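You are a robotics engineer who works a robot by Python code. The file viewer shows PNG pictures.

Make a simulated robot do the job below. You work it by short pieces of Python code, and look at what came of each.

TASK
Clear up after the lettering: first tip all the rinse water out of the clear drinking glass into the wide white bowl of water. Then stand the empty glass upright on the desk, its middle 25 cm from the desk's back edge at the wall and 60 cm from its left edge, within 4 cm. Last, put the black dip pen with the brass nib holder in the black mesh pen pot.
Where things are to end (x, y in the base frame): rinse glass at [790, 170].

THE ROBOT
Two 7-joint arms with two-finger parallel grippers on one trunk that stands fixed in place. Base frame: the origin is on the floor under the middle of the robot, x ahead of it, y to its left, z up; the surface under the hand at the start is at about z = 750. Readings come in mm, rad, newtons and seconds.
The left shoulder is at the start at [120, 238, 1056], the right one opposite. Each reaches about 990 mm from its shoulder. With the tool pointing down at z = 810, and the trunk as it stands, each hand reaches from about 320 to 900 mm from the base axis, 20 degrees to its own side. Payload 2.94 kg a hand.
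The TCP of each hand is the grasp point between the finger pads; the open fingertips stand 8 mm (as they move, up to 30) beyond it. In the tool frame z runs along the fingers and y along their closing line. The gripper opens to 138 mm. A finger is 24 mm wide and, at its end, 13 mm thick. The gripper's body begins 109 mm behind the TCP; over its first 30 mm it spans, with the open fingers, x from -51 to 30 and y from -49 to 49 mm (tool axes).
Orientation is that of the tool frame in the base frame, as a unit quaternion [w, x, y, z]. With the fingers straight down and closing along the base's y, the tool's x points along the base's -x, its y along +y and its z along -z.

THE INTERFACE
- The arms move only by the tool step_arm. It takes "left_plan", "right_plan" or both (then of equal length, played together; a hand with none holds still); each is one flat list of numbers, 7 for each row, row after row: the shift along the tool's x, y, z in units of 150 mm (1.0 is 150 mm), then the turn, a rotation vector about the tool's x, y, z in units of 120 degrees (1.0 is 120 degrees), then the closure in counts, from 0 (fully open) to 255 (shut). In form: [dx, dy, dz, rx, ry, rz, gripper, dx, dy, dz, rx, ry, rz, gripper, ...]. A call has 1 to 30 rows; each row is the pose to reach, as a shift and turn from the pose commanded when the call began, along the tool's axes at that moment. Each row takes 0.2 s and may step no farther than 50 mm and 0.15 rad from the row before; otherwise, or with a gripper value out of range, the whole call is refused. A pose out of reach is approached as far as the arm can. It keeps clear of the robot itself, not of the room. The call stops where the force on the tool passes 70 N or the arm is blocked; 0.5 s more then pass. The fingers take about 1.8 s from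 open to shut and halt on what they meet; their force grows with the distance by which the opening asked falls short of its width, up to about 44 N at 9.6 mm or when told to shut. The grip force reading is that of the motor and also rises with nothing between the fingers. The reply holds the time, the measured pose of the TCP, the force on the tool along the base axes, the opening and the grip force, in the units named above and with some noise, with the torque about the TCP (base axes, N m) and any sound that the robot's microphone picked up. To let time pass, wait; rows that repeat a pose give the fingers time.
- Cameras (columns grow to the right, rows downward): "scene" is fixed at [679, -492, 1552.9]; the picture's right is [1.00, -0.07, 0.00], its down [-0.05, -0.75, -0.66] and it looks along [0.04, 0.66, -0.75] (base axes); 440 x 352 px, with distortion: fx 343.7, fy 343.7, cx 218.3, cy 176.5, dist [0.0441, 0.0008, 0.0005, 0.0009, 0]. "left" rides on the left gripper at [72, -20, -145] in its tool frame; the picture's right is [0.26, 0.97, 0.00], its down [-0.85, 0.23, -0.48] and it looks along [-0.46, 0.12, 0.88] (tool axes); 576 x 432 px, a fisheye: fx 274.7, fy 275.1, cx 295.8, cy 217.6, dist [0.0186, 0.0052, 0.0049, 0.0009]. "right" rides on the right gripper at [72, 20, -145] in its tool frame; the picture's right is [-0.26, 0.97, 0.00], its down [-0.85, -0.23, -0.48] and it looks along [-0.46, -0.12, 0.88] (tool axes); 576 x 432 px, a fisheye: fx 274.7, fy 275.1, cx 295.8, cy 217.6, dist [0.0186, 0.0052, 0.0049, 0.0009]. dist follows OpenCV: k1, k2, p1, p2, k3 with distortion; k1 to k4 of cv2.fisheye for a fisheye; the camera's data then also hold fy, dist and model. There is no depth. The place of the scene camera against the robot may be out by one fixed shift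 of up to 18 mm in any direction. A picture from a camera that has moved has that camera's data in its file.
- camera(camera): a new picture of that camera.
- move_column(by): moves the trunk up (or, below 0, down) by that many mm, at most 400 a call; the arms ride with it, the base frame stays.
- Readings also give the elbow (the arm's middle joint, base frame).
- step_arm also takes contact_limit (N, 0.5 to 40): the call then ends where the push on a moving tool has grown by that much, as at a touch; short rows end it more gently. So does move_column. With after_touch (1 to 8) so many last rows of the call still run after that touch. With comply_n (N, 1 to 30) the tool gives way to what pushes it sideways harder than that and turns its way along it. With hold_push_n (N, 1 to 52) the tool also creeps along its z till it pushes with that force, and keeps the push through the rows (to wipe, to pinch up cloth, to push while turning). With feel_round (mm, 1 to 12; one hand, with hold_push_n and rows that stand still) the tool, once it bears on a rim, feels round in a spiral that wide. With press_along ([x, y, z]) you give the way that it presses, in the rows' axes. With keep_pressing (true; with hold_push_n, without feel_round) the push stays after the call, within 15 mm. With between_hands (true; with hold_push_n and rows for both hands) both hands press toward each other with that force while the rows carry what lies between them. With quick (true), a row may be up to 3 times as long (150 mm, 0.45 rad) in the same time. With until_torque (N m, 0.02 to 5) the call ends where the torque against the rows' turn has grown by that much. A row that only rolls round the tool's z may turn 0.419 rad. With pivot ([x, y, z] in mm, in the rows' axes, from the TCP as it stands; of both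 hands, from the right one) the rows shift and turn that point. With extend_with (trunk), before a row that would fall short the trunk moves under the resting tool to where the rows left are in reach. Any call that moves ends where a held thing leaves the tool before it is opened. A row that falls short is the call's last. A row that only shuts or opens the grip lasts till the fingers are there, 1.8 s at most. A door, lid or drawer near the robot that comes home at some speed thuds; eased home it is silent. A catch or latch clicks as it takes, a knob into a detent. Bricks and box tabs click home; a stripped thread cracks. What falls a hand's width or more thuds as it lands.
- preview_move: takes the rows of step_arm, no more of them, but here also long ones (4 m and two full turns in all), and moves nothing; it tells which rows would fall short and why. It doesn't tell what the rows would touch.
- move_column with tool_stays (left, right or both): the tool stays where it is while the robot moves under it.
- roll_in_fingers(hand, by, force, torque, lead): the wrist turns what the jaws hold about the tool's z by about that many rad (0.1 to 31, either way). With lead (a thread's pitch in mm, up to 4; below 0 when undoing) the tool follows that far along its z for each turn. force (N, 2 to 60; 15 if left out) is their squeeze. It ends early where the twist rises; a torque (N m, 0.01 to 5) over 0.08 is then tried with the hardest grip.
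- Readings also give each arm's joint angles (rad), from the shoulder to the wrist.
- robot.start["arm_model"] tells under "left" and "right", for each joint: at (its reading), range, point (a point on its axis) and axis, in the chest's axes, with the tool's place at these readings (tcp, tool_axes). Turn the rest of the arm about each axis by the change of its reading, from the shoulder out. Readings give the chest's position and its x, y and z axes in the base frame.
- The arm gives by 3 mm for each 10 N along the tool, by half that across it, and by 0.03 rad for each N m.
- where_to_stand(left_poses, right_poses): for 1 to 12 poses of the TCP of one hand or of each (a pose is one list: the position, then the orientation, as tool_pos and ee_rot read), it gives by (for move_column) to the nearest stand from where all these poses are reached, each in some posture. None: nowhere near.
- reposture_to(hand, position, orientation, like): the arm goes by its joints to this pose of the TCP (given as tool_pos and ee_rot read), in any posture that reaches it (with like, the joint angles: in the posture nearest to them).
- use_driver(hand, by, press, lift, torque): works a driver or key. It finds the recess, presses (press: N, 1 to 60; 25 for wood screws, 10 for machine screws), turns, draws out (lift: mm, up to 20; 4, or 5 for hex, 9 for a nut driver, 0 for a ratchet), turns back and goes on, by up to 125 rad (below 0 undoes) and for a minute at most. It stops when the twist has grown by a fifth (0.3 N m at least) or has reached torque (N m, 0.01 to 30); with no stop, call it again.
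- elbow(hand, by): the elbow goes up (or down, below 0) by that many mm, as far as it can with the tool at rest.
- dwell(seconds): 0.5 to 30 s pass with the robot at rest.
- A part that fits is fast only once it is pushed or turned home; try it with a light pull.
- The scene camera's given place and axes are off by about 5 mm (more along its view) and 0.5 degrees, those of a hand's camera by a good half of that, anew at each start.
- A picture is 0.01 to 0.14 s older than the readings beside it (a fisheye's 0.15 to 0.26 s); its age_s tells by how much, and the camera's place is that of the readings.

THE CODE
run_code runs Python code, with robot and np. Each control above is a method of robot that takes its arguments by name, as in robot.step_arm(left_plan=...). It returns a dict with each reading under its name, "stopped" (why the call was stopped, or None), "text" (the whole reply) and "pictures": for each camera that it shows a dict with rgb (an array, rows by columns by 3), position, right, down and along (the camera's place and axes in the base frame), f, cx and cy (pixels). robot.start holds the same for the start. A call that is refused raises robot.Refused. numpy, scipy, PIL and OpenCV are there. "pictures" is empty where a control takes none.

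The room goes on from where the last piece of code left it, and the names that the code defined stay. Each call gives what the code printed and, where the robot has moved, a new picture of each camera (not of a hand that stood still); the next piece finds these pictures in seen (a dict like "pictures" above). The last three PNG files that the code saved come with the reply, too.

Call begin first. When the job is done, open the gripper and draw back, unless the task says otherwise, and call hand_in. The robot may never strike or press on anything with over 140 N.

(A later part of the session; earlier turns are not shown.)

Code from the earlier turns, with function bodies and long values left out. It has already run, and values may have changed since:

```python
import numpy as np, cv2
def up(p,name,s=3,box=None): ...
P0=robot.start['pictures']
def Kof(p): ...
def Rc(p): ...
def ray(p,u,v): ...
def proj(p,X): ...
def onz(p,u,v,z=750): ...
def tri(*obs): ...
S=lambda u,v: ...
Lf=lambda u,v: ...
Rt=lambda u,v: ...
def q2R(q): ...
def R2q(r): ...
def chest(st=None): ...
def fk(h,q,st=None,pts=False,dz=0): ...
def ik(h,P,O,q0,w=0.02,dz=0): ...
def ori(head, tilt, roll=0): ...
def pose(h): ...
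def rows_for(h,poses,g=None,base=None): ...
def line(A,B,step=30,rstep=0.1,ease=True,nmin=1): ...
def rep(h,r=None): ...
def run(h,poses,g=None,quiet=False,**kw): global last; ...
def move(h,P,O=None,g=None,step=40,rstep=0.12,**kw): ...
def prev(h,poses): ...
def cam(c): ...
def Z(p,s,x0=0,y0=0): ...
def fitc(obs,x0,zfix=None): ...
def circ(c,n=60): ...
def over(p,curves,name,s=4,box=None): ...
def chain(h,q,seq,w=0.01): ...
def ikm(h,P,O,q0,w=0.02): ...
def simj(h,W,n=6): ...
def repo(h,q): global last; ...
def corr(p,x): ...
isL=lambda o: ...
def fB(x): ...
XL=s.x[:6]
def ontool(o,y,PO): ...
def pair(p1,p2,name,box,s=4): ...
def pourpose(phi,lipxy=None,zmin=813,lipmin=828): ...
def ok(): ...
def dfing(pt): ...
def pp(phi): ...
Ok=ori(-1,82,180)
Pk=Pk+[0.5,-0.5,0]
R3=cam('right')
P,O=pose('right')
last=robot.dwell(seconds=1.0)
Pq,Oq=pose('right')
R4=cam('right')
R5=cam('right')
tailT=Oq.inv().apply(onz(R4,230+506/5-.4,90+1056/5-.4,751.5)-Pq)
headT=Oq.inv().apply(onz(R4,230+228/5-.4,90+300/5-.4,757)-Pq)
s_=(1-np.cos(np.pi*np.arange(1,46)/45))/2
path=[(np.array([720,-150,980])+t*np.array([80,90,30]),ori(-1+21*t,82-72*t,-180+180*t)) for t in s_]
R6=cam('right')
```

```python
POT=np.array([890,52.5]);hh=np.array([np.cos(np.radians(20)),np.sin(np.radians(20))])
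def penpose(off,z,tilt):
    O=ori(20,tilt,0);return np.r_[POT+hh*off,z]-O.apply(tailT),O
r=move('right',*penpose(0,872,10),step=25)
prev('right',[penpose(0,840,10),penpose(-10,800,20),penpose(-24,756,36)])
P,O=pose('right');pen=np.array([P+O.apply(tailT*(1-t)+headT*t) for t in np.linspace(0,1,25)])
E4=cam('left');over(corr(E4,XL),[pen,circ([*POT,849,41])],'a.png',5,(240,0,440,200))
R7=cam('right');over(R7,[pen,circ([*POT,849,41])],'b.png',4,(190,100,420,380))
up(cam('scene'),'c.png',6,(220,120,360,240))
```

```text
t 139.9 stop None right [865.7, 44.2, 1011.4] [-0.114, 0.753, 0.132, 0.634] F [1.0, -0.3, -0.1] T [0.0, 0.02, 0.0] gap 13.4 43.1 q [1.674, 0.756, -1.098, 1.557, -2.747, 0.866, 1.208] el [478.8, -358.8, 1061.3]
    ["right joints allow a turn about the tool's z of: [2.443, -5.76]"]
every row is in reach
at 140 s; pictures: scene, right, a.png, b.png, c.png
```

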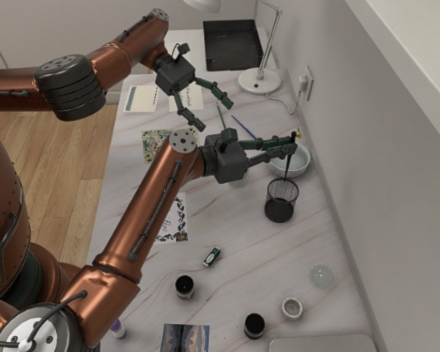

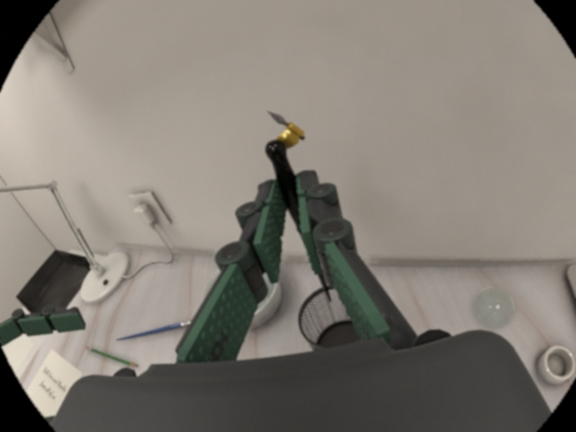

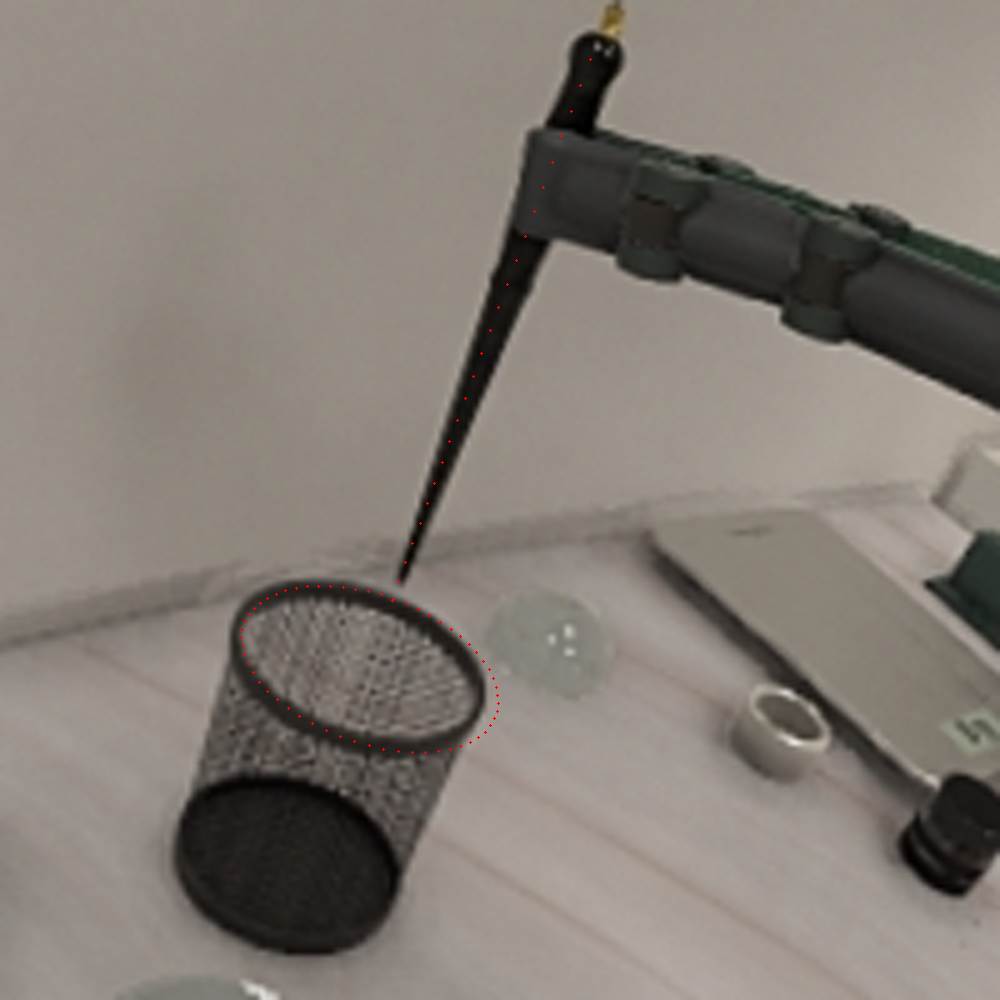

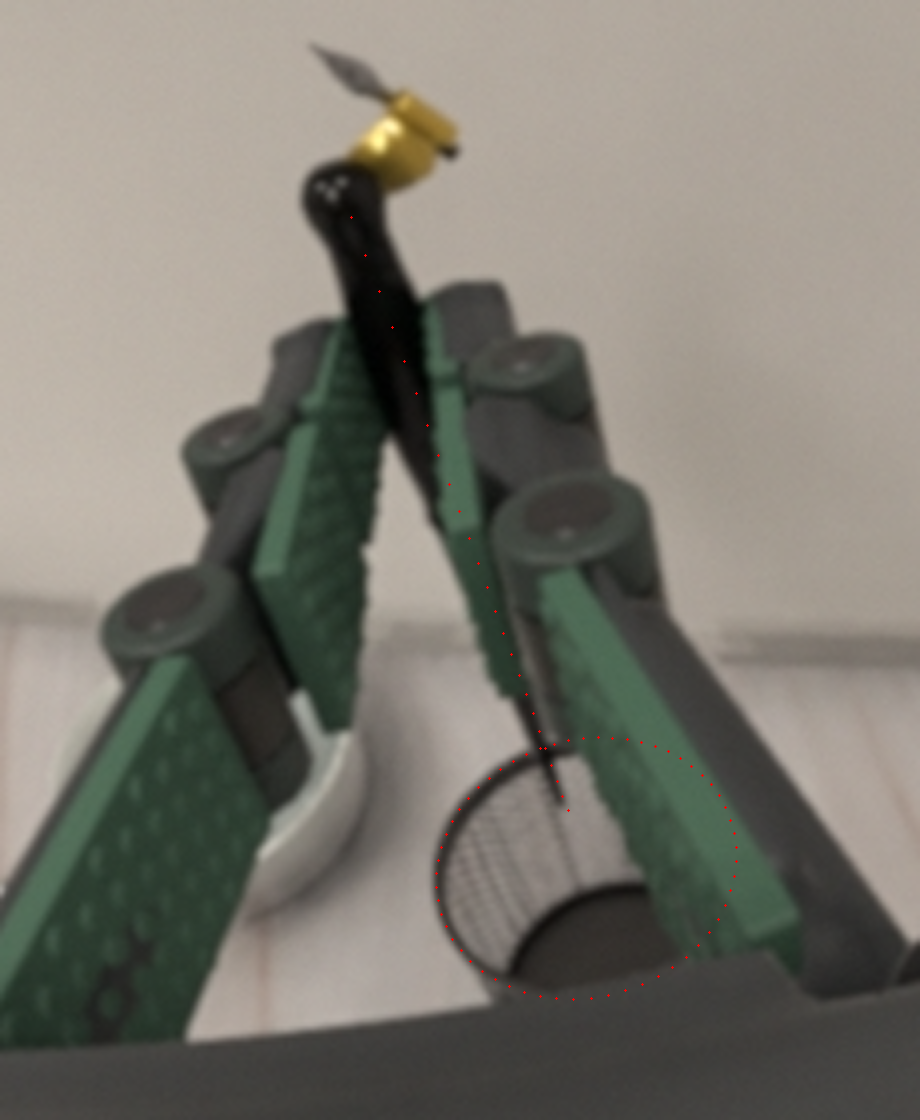

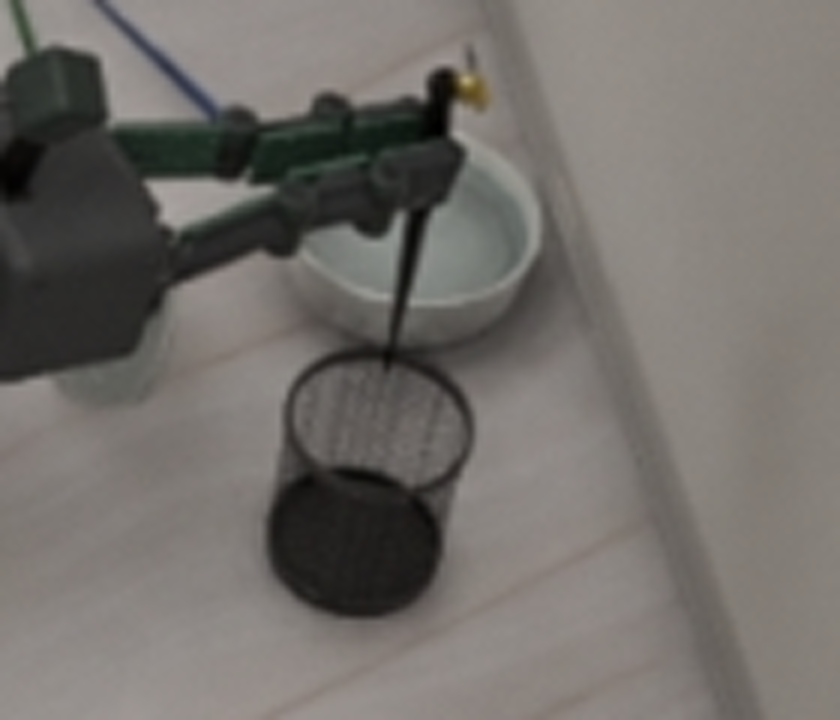

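```python
POT=np.array([892,53.])
s_=(1-np.cos(np.pi*np.arange(1,25)/24))/2
path=[penpose(np.interp(t,[0,.3,1],[0,0,-23]),872-107*t,np.interp(t,[0,.3,1],[10,12,35])) for t in s_]
r=run('right',path,contact_limit=4)
P,O=pose('right');pen=np.array([P+O.apply(tailT*(1-t)+headT*t) for t in np.linspace(0,1,25)]);print(pen[0],pen[-1])
E5=cam('left');over(corr(E5,XL),[pen],'a.png',6,(250,50,430,200))
up(cam('scene'),'c.png',6,(220,120,360,240))
```

```text
t 146.1 stop None right [905.9, 57.5, 900.6] [-0.079, 0.873, 0.152, 0.456] F [-0.8, -0.3, -1.3] T [-0.01, -0.02, 0.01] gap 13.4 43.3 q [1.745, 0.599, -1.218, 1.122, -2.171, 0.845, 0.761] el [492.3, -299.1, 1067.9]
    ["right joints allow a turn about the tool's z of: [2.793, -3.84]"]
[873.649  44.775 763.75 ] [938.736  73.181 915.381]
at 146 s; pictures: scene, right, left, a.png, c.png
```

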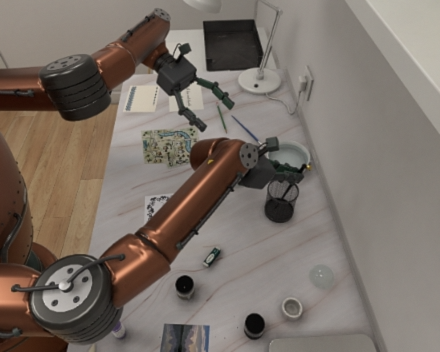

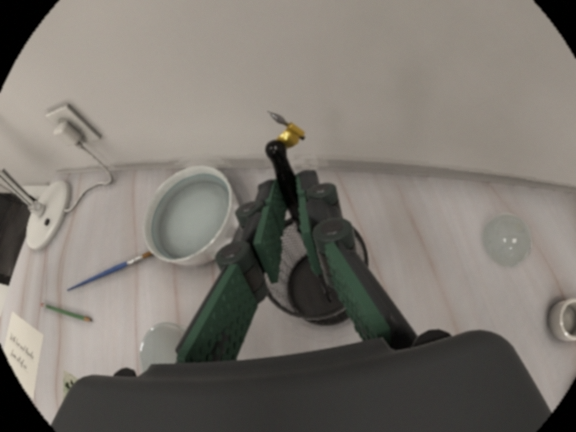

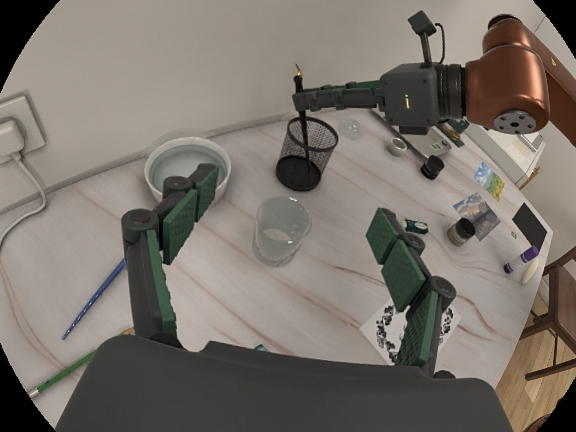

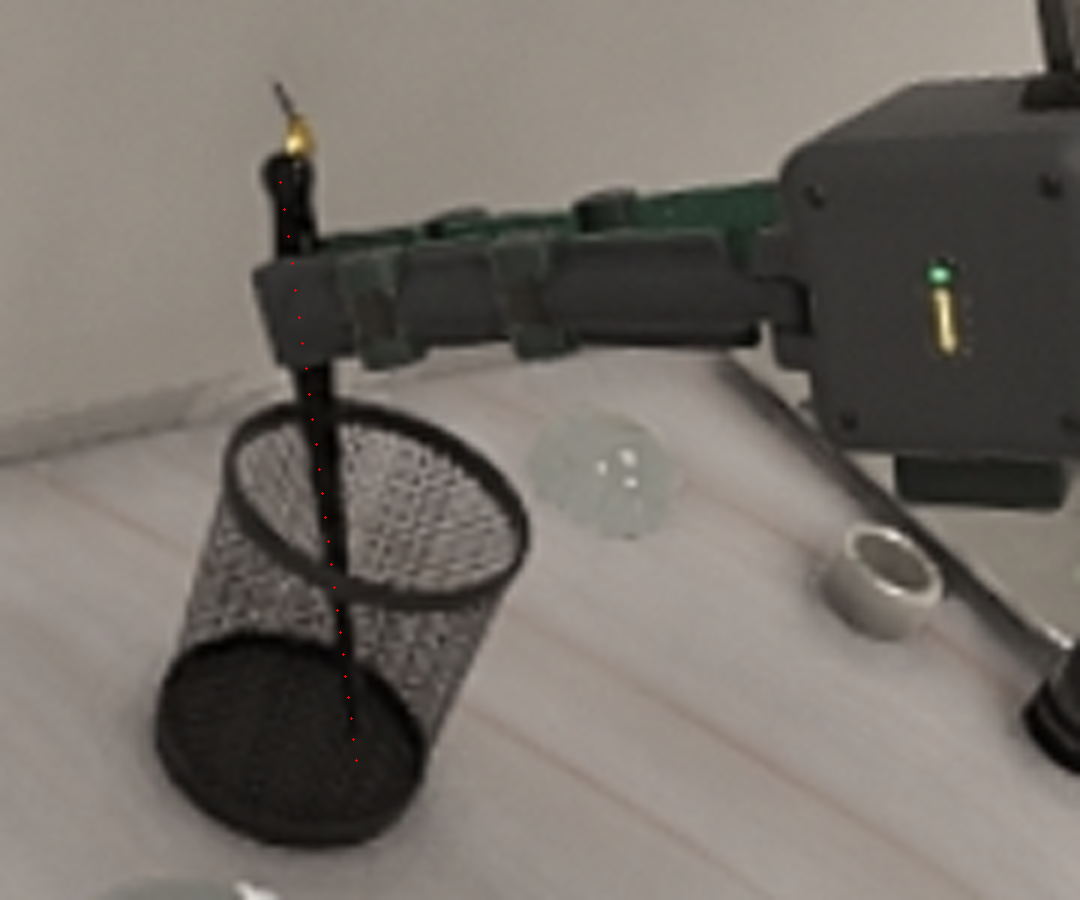

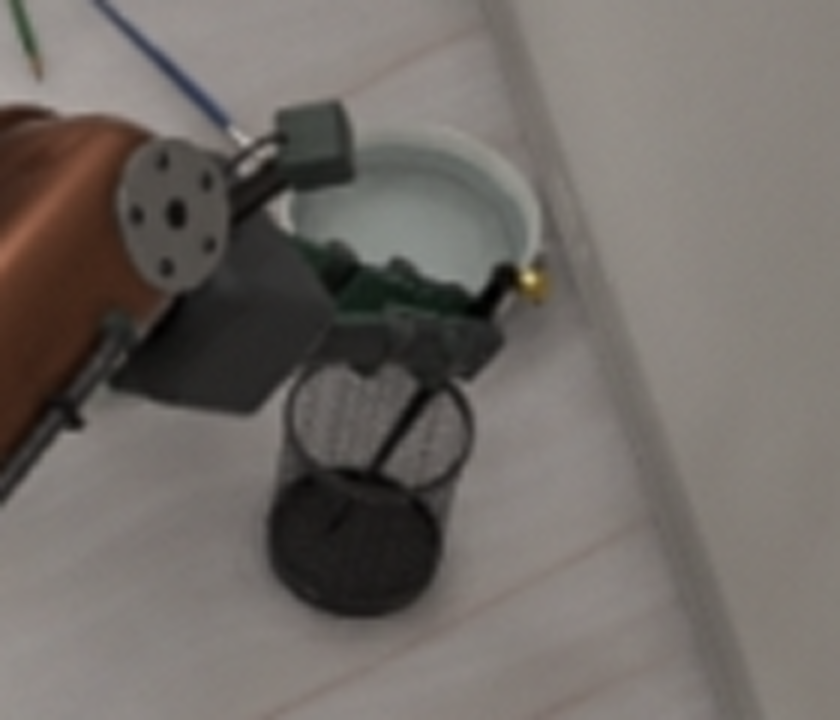

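```python
r=run('right',line(pose('right'),penpose(-23,753,35),step=1.2,ease=False),contact_limit=2)
last=robot.dwell(seconds=1.0);rep('right')
P,O=pose('right');print(P+O.apply(tailT))
R8=cam('right');pair(R7,R8,'a.png',(230,90,370,320),5)
```

```text
t 150.9 stop stopped in row 10 (right hand): the force on the tool changed by as much as was asked; the commanded pose now lies on the row's line, as far along as the tool got right [923.7, 39.6, 886.1] [-0.073, 0.88, 0.146, 0.446] F [-0.3, 0.0, -2.2] T [0.07, -0.26, -0.04] gap 13.4 43.9 q [1.747, 0.754, -1.15, 1.531, -2.335, 1.056, 0.988] el [475.8, -352.2, 1094.4]
    ["right joints allow a turn about the tool's z of: [2.793, -3.84]", "stopped in row 10 (right hand): the force on the tool changed by as much as was asked; the commanded pose now lies on the row's line, as far along as the tool got"]
t 152.0 stop None right [914.0, 47.2, 890.1] [-0.074, 0.878, 0.153, 0.447] F [0.0, 1.0, 0.1] T [0.03, 0.04, 0.04] gap 13.4 43.4 q [1.747, 0.742, -1.15, 1.534, -2.335, 1.061, 0.986] el [479.8, -345.7, 1094.0]
[879.171  32.775 754.053]
at 152 s; pictures: scene, right, left, a.png
```

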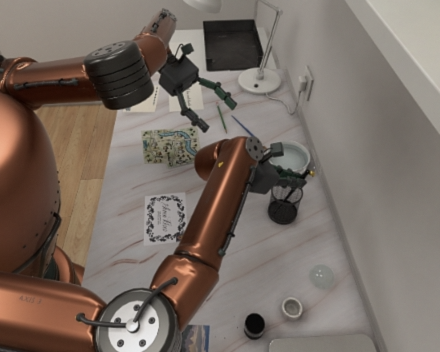

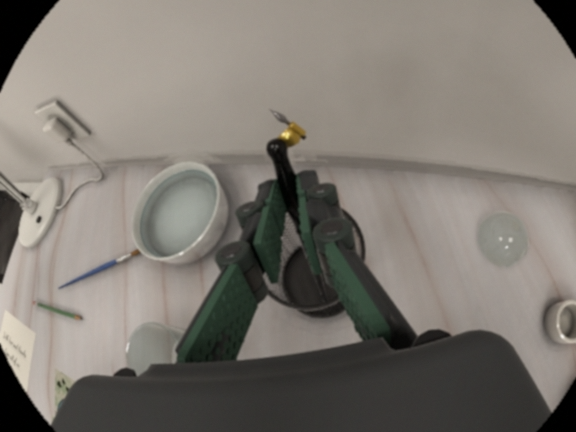

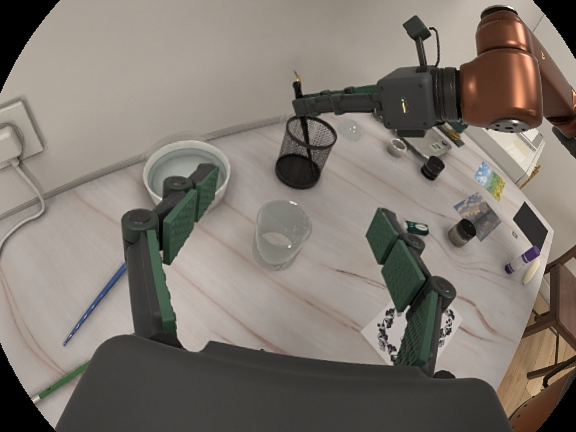

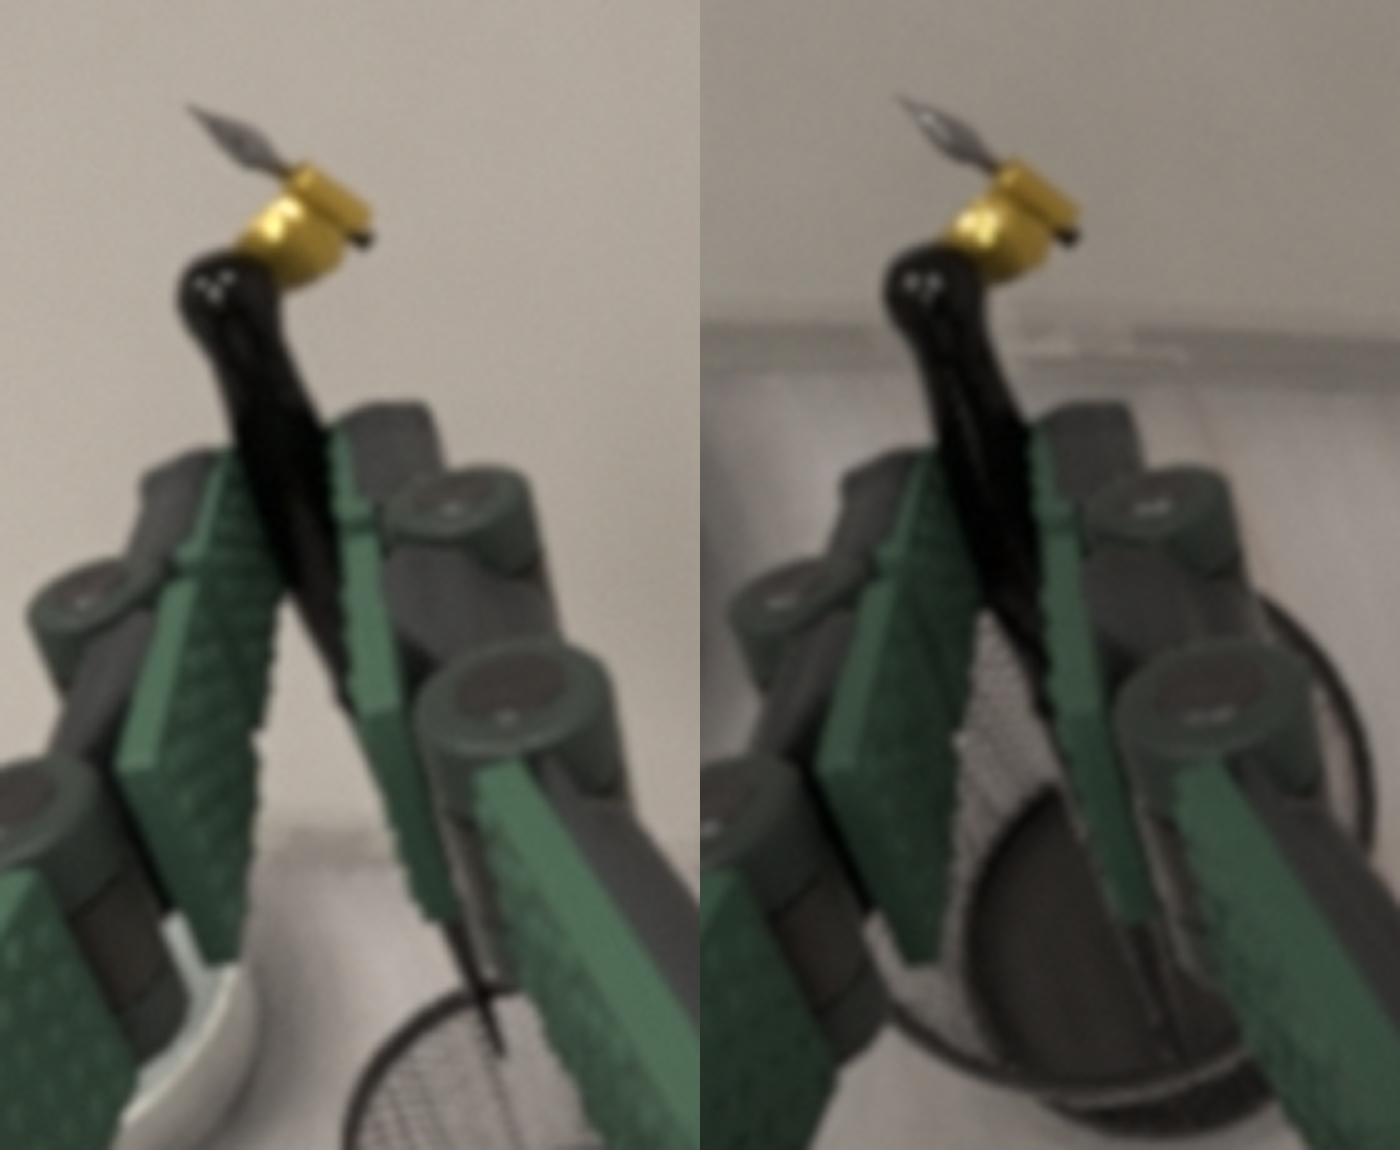

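```python
print(last['text'])
S2=cam('scene');pair(P0['scene'],S2,'a.png',(245,150,335,235),8)
E6=cam('left');P,O=pose('right');pen=np.array([P+O.apply(tailT*(1-t)+headT*t) for t in np.linspace(0,1,25)])
over(corr(E6,XL),[pen,circ([892,53,849,41]),circ([892,53,750,38])],'b.png',8,(255,70,375,200))
over(R8,[circ([892,53,849,41]),circ([892,53,750,38])],'c.png',6,(230,170,400,340))
```

```text
time: 152.0
left_tool_pos: [728.9, 237.6, 958.8]
left_ee_rot: [0.194, 0.785, -0.307, 0.502]
left_wrist_force: [0.4, -0.1, 0.4]
left_mean force: [-0.04, -0.32, 0.05]
left_torque: [-0.02, -0.01, -0.01]
left_finger_gap: 107.5
left_grasp_force: 0.1
left_joint angles: [2.391, -0.035, 2.096, 2.126, -0.909, -2.039, 1.019]
left_elbow: [413.1, 70.5, 1222.3]
right_tool_pos: [914.0, 47.2, 890.1]
right_ee_rot: [-0.074, 0.878, 0.153, 0.447]
right_wrist_force: [0.0, 1.0, 0.1]
right_mean force: [0.11, 0.19, 0.0]
right_torque: [0.03, 0.04, 0.04]
right_finger_gap: 13.4
right_grasp_force: 43.4
right_joint angles: [1.747, 0.742, -1.15, 1.534, -2.335, 1.061, 0.986]
right_elbow: [479.8, -345.7, 1094.0]
trunk travel left (down, up): [-208.0, 526.0]
chest position: [186.1, -0.1, 1043.5]
chest axes: [[0.9506, 0.0, -0.3103], [0.0, 1.0, 0.0], [0.3103, 0.0, 0.9506]]
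at 152 s; pictures: a.png, b.png, c.png
```

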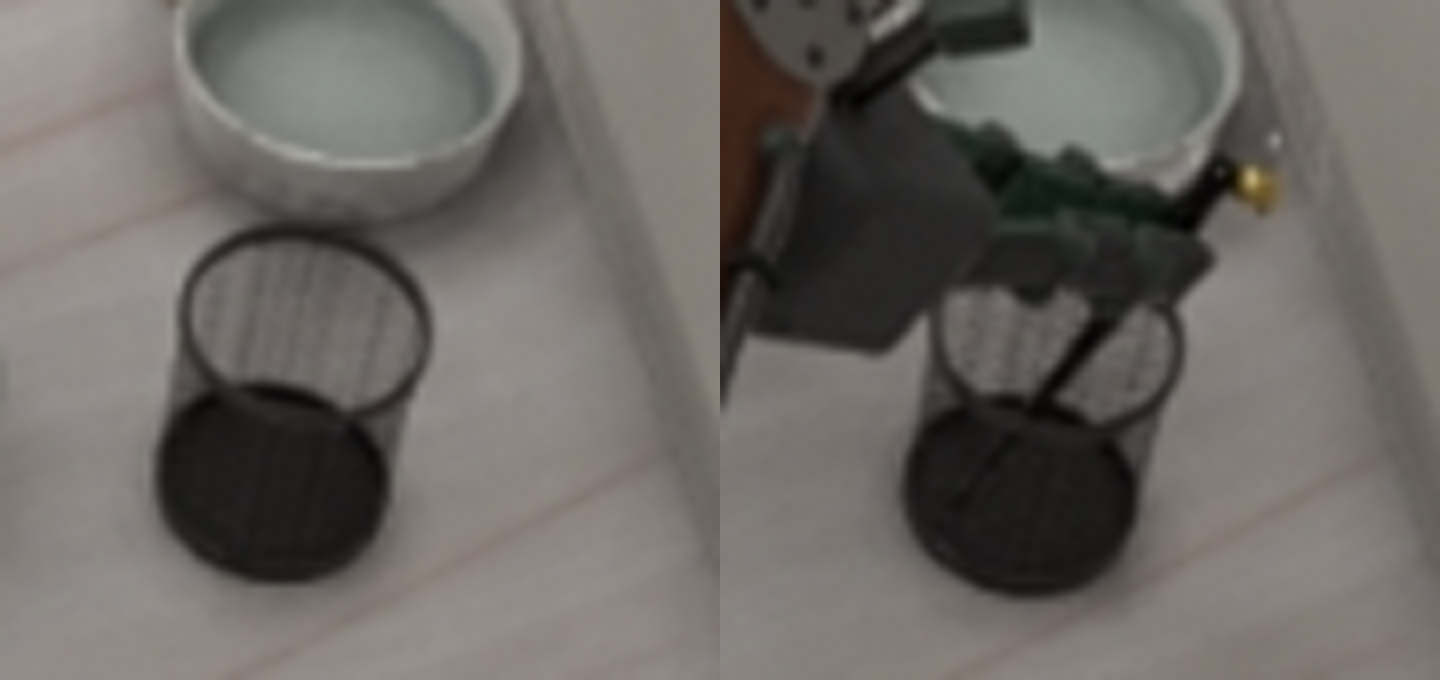

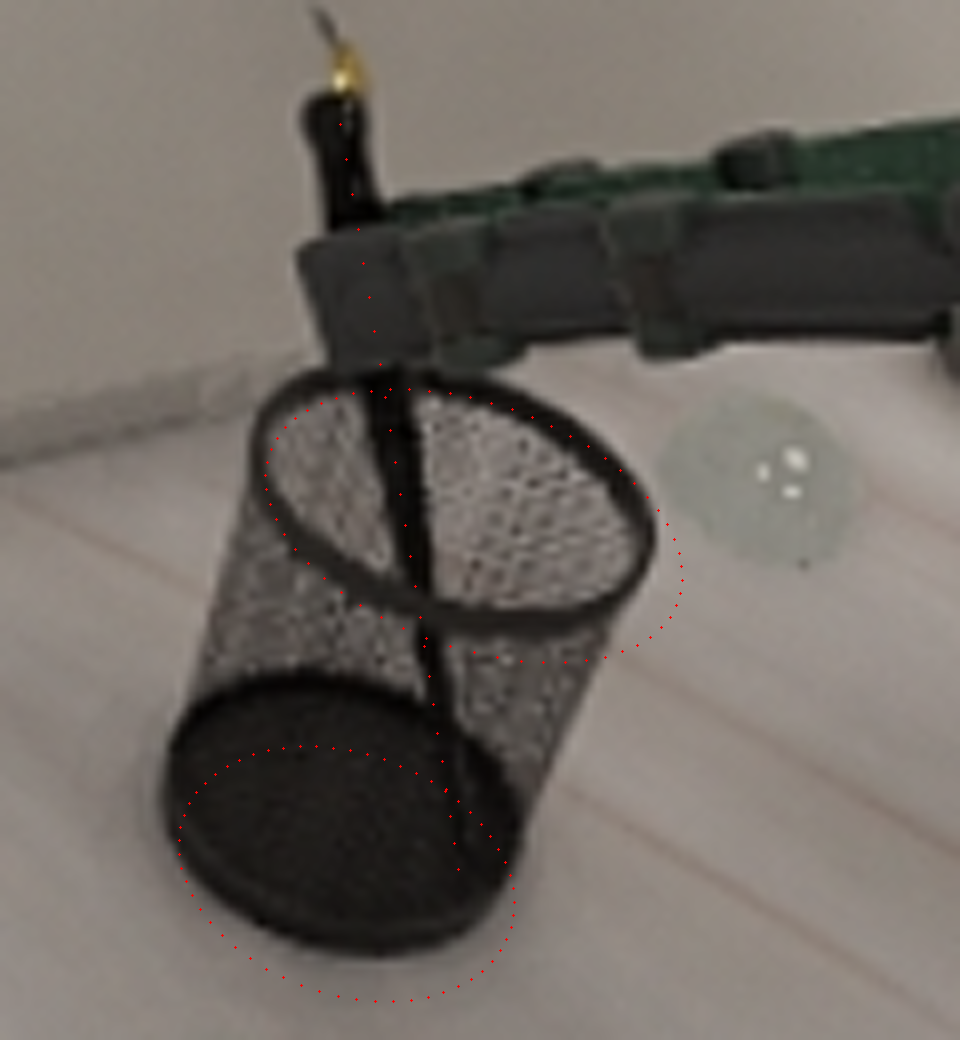

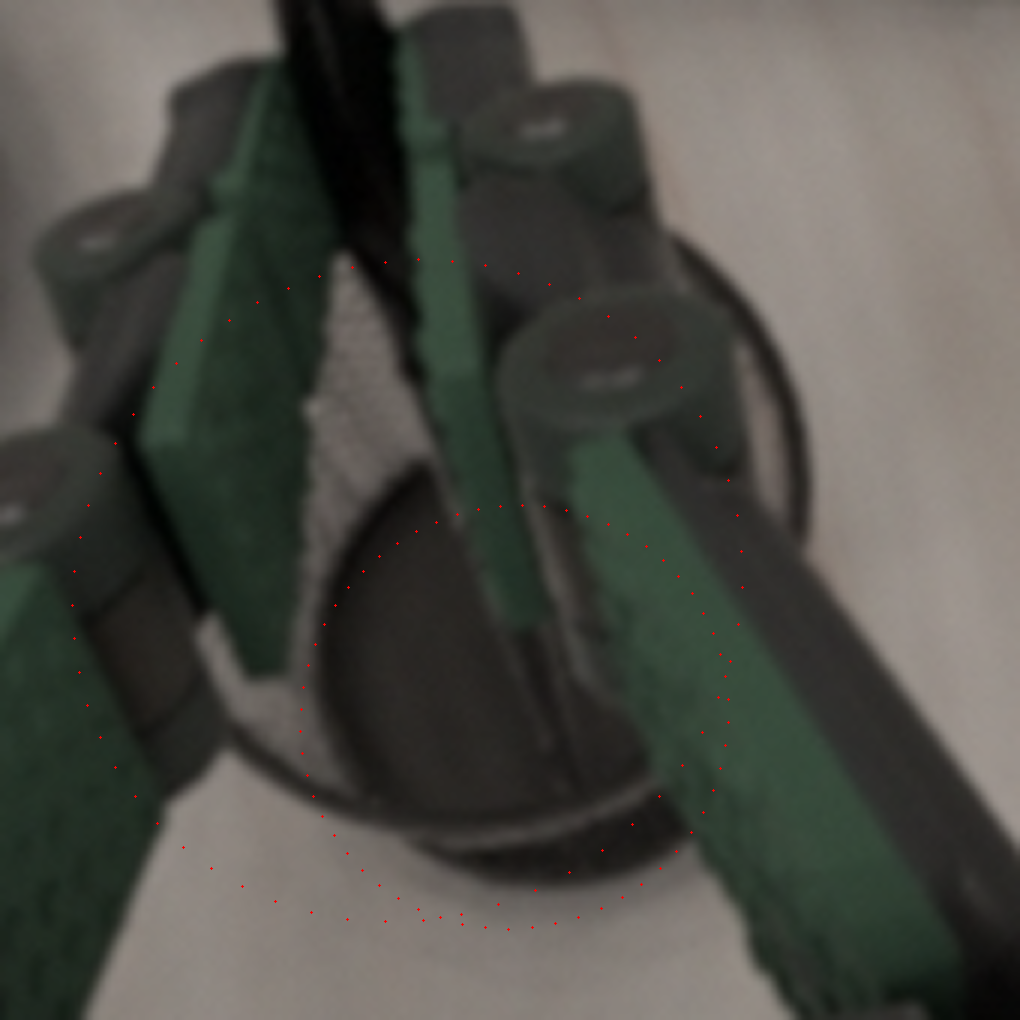

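```python
PO=pose('right')
r=run('right',[PO]*6,g=[236,228,220,205,185,160])
last=robot.dwell(seconds=1.5);rep('right')
E7=cam('left');up(E7,'b.png',7,(245,60,385,200))
up(cam('scene'),'c.png',8,(245,150,345,235))
```

```text
t 156.3 stop None right [918.5, 44.9, 888.4] [-0.073, 0.879, 0.152, 0.445] F [-0.6, -0.4, 0.4] T [-0.03, 0.02, 0.02] gap 51.4 0.0 q [1.745, 0.738, -1.147, 1.51, -2.325, 1.056, 0.963] el [481.1, -345.5, 1086.9]
    ["right joints allow a turn about the tool's z of: [2.793, -3.84]"]
t 157.8 stop None right [906.6, 51.3, 893.2] [-0.074, 0.877, 0.155, 0.448] F [0.9, -0.2, -1.0] T [-0.02, 0.04, 0.0] gap 51.4 0.7 q [1.747, 0.738, -1.147, 1.543, -2.335, 1.073, 0.988] el [476.2, -343.9, 1091.8]
at 158 s; pictures: scene, right, left, b.png, c.png
```

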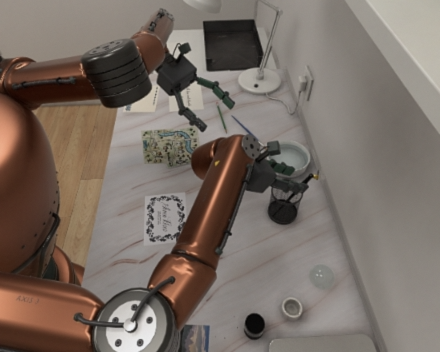

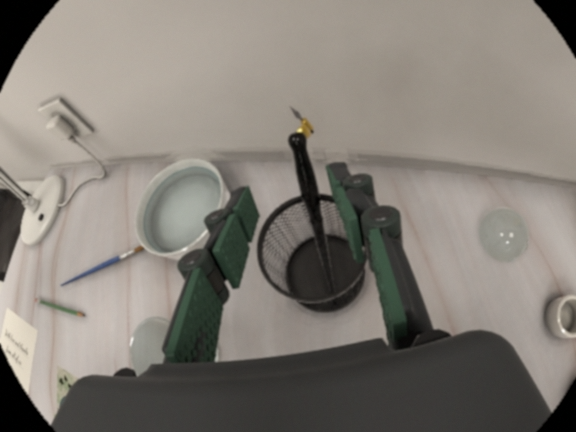

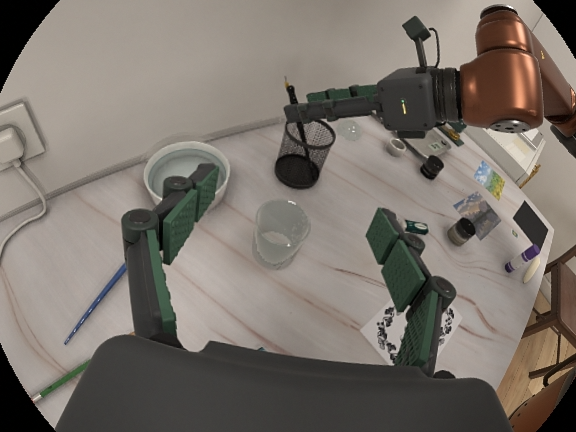

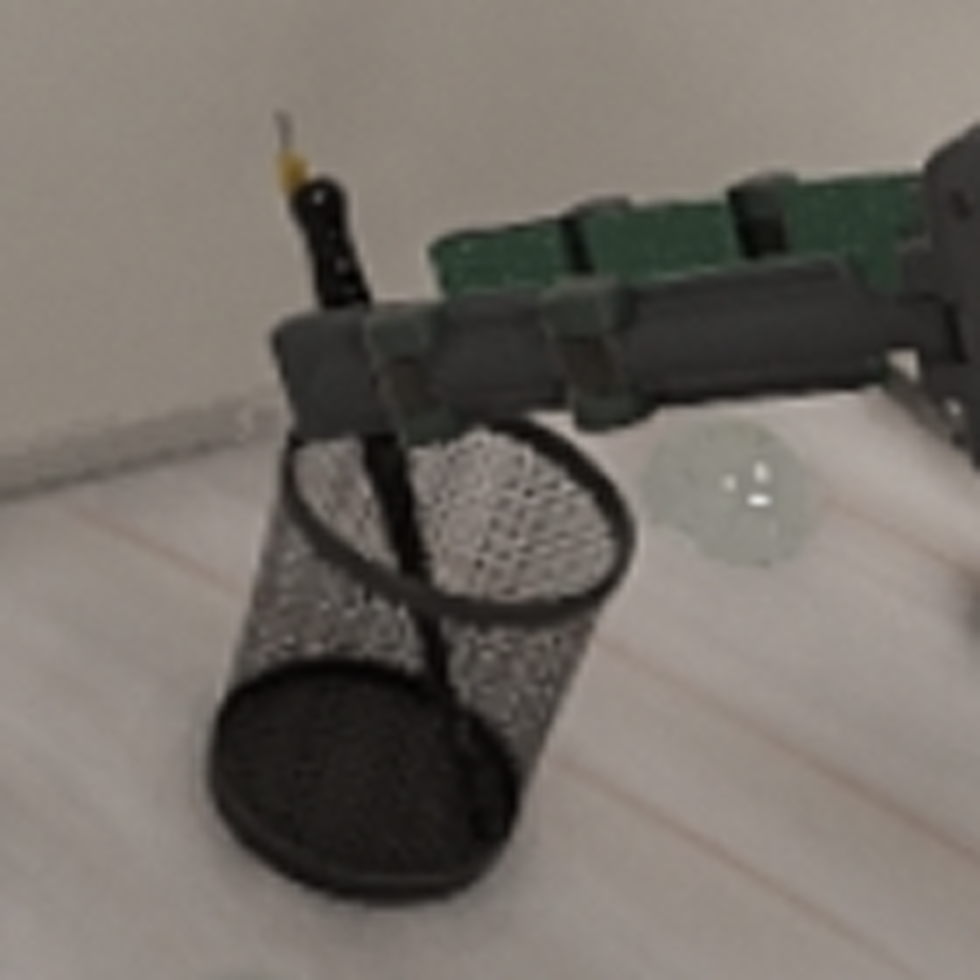

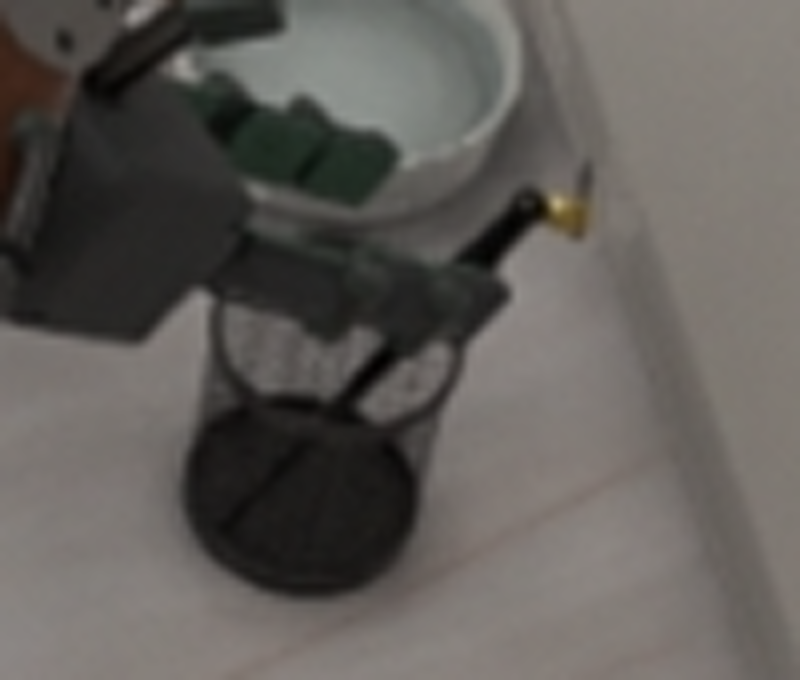

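```python
P,O=pose('right')
r=move('right',P-O.apply([0,0,70])+[0,0,35],O,step=20)
r=move('right',[790,-30,1010],O,g=0,step=25)
last=robot.dwell(seconds=3.0);rep('right');rep('left')
print(last['chest position'])
R9=cam('right');up(R9,'a.png',2.5)
E8=cam('left');over(corr(E8,XL),[circ([790,170,824,34]),circ([790,170,750,30])],'b.png',4,(120,40,440,300))
S3=cam('scene');pair(P0['scene'],S3,'c.png',(135,60,365,352),3.2)
```

```text
t 161.7 stop None right [864.1, 30.2, 959.4] [-0.074, 0.879, 0.151, 0.446] F [-0.8, -0.8, 0.4] T [0.04, -0.05, 0.02] gap 51.4 0.0 q [1.758, 0.716, -1.15, 1.307, -2.138, 0.99, 0.778] el [480.4, -336.4, 1099.3]
    ["right joints allow a turn about the tool's z of: [2.793, -4.014]"]
t 164.2 stop None right [773.5, -27.2, 1021.6] [-0.073, 0.874, 0.159, 0.454] F [1.2, 0.5, -0.1] T [0.0, 0.17, 0.07] gap 138.1 0.1 q [1.766, 0.956, -1.093, 1.653, -2.075, 1.11, 0.85] el [441.3, -417.5, 1129.9]
    ["right joints allow a turn about the tool's z of: [2.793, -4.014]"]
t 167.2 stop None right [787.1, -30.6, 1012.4] [-0.074, 0.876, 0.155, 0.451] F [-0.1, 0.4, -0.4] T [0.02, 0.03, 0.0] gap 138.1 0.1 q [1.758, 0.951, -1.098, 1.632, -2.08, 1.098, 0.845] el [446.3, -416.5, 1126.4]
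t 167.2 stop None left [730.5, 238.4, 955.6] [0.196, 0.786, -0.309, 0.499] F [0.7, 0.2, -0.3] T [0.01, 0.01, -0.01] gap 107.5 0.0 q [2.199, -0.051, 2.101, 1.789, -0.754, -1.859, 1.253] el [440.7, 78.8, 1166.3]
[76.6, 0.0, 1044.8]
at 167 s; pictures: scene, right, left, a.png, b.png, c.png
```

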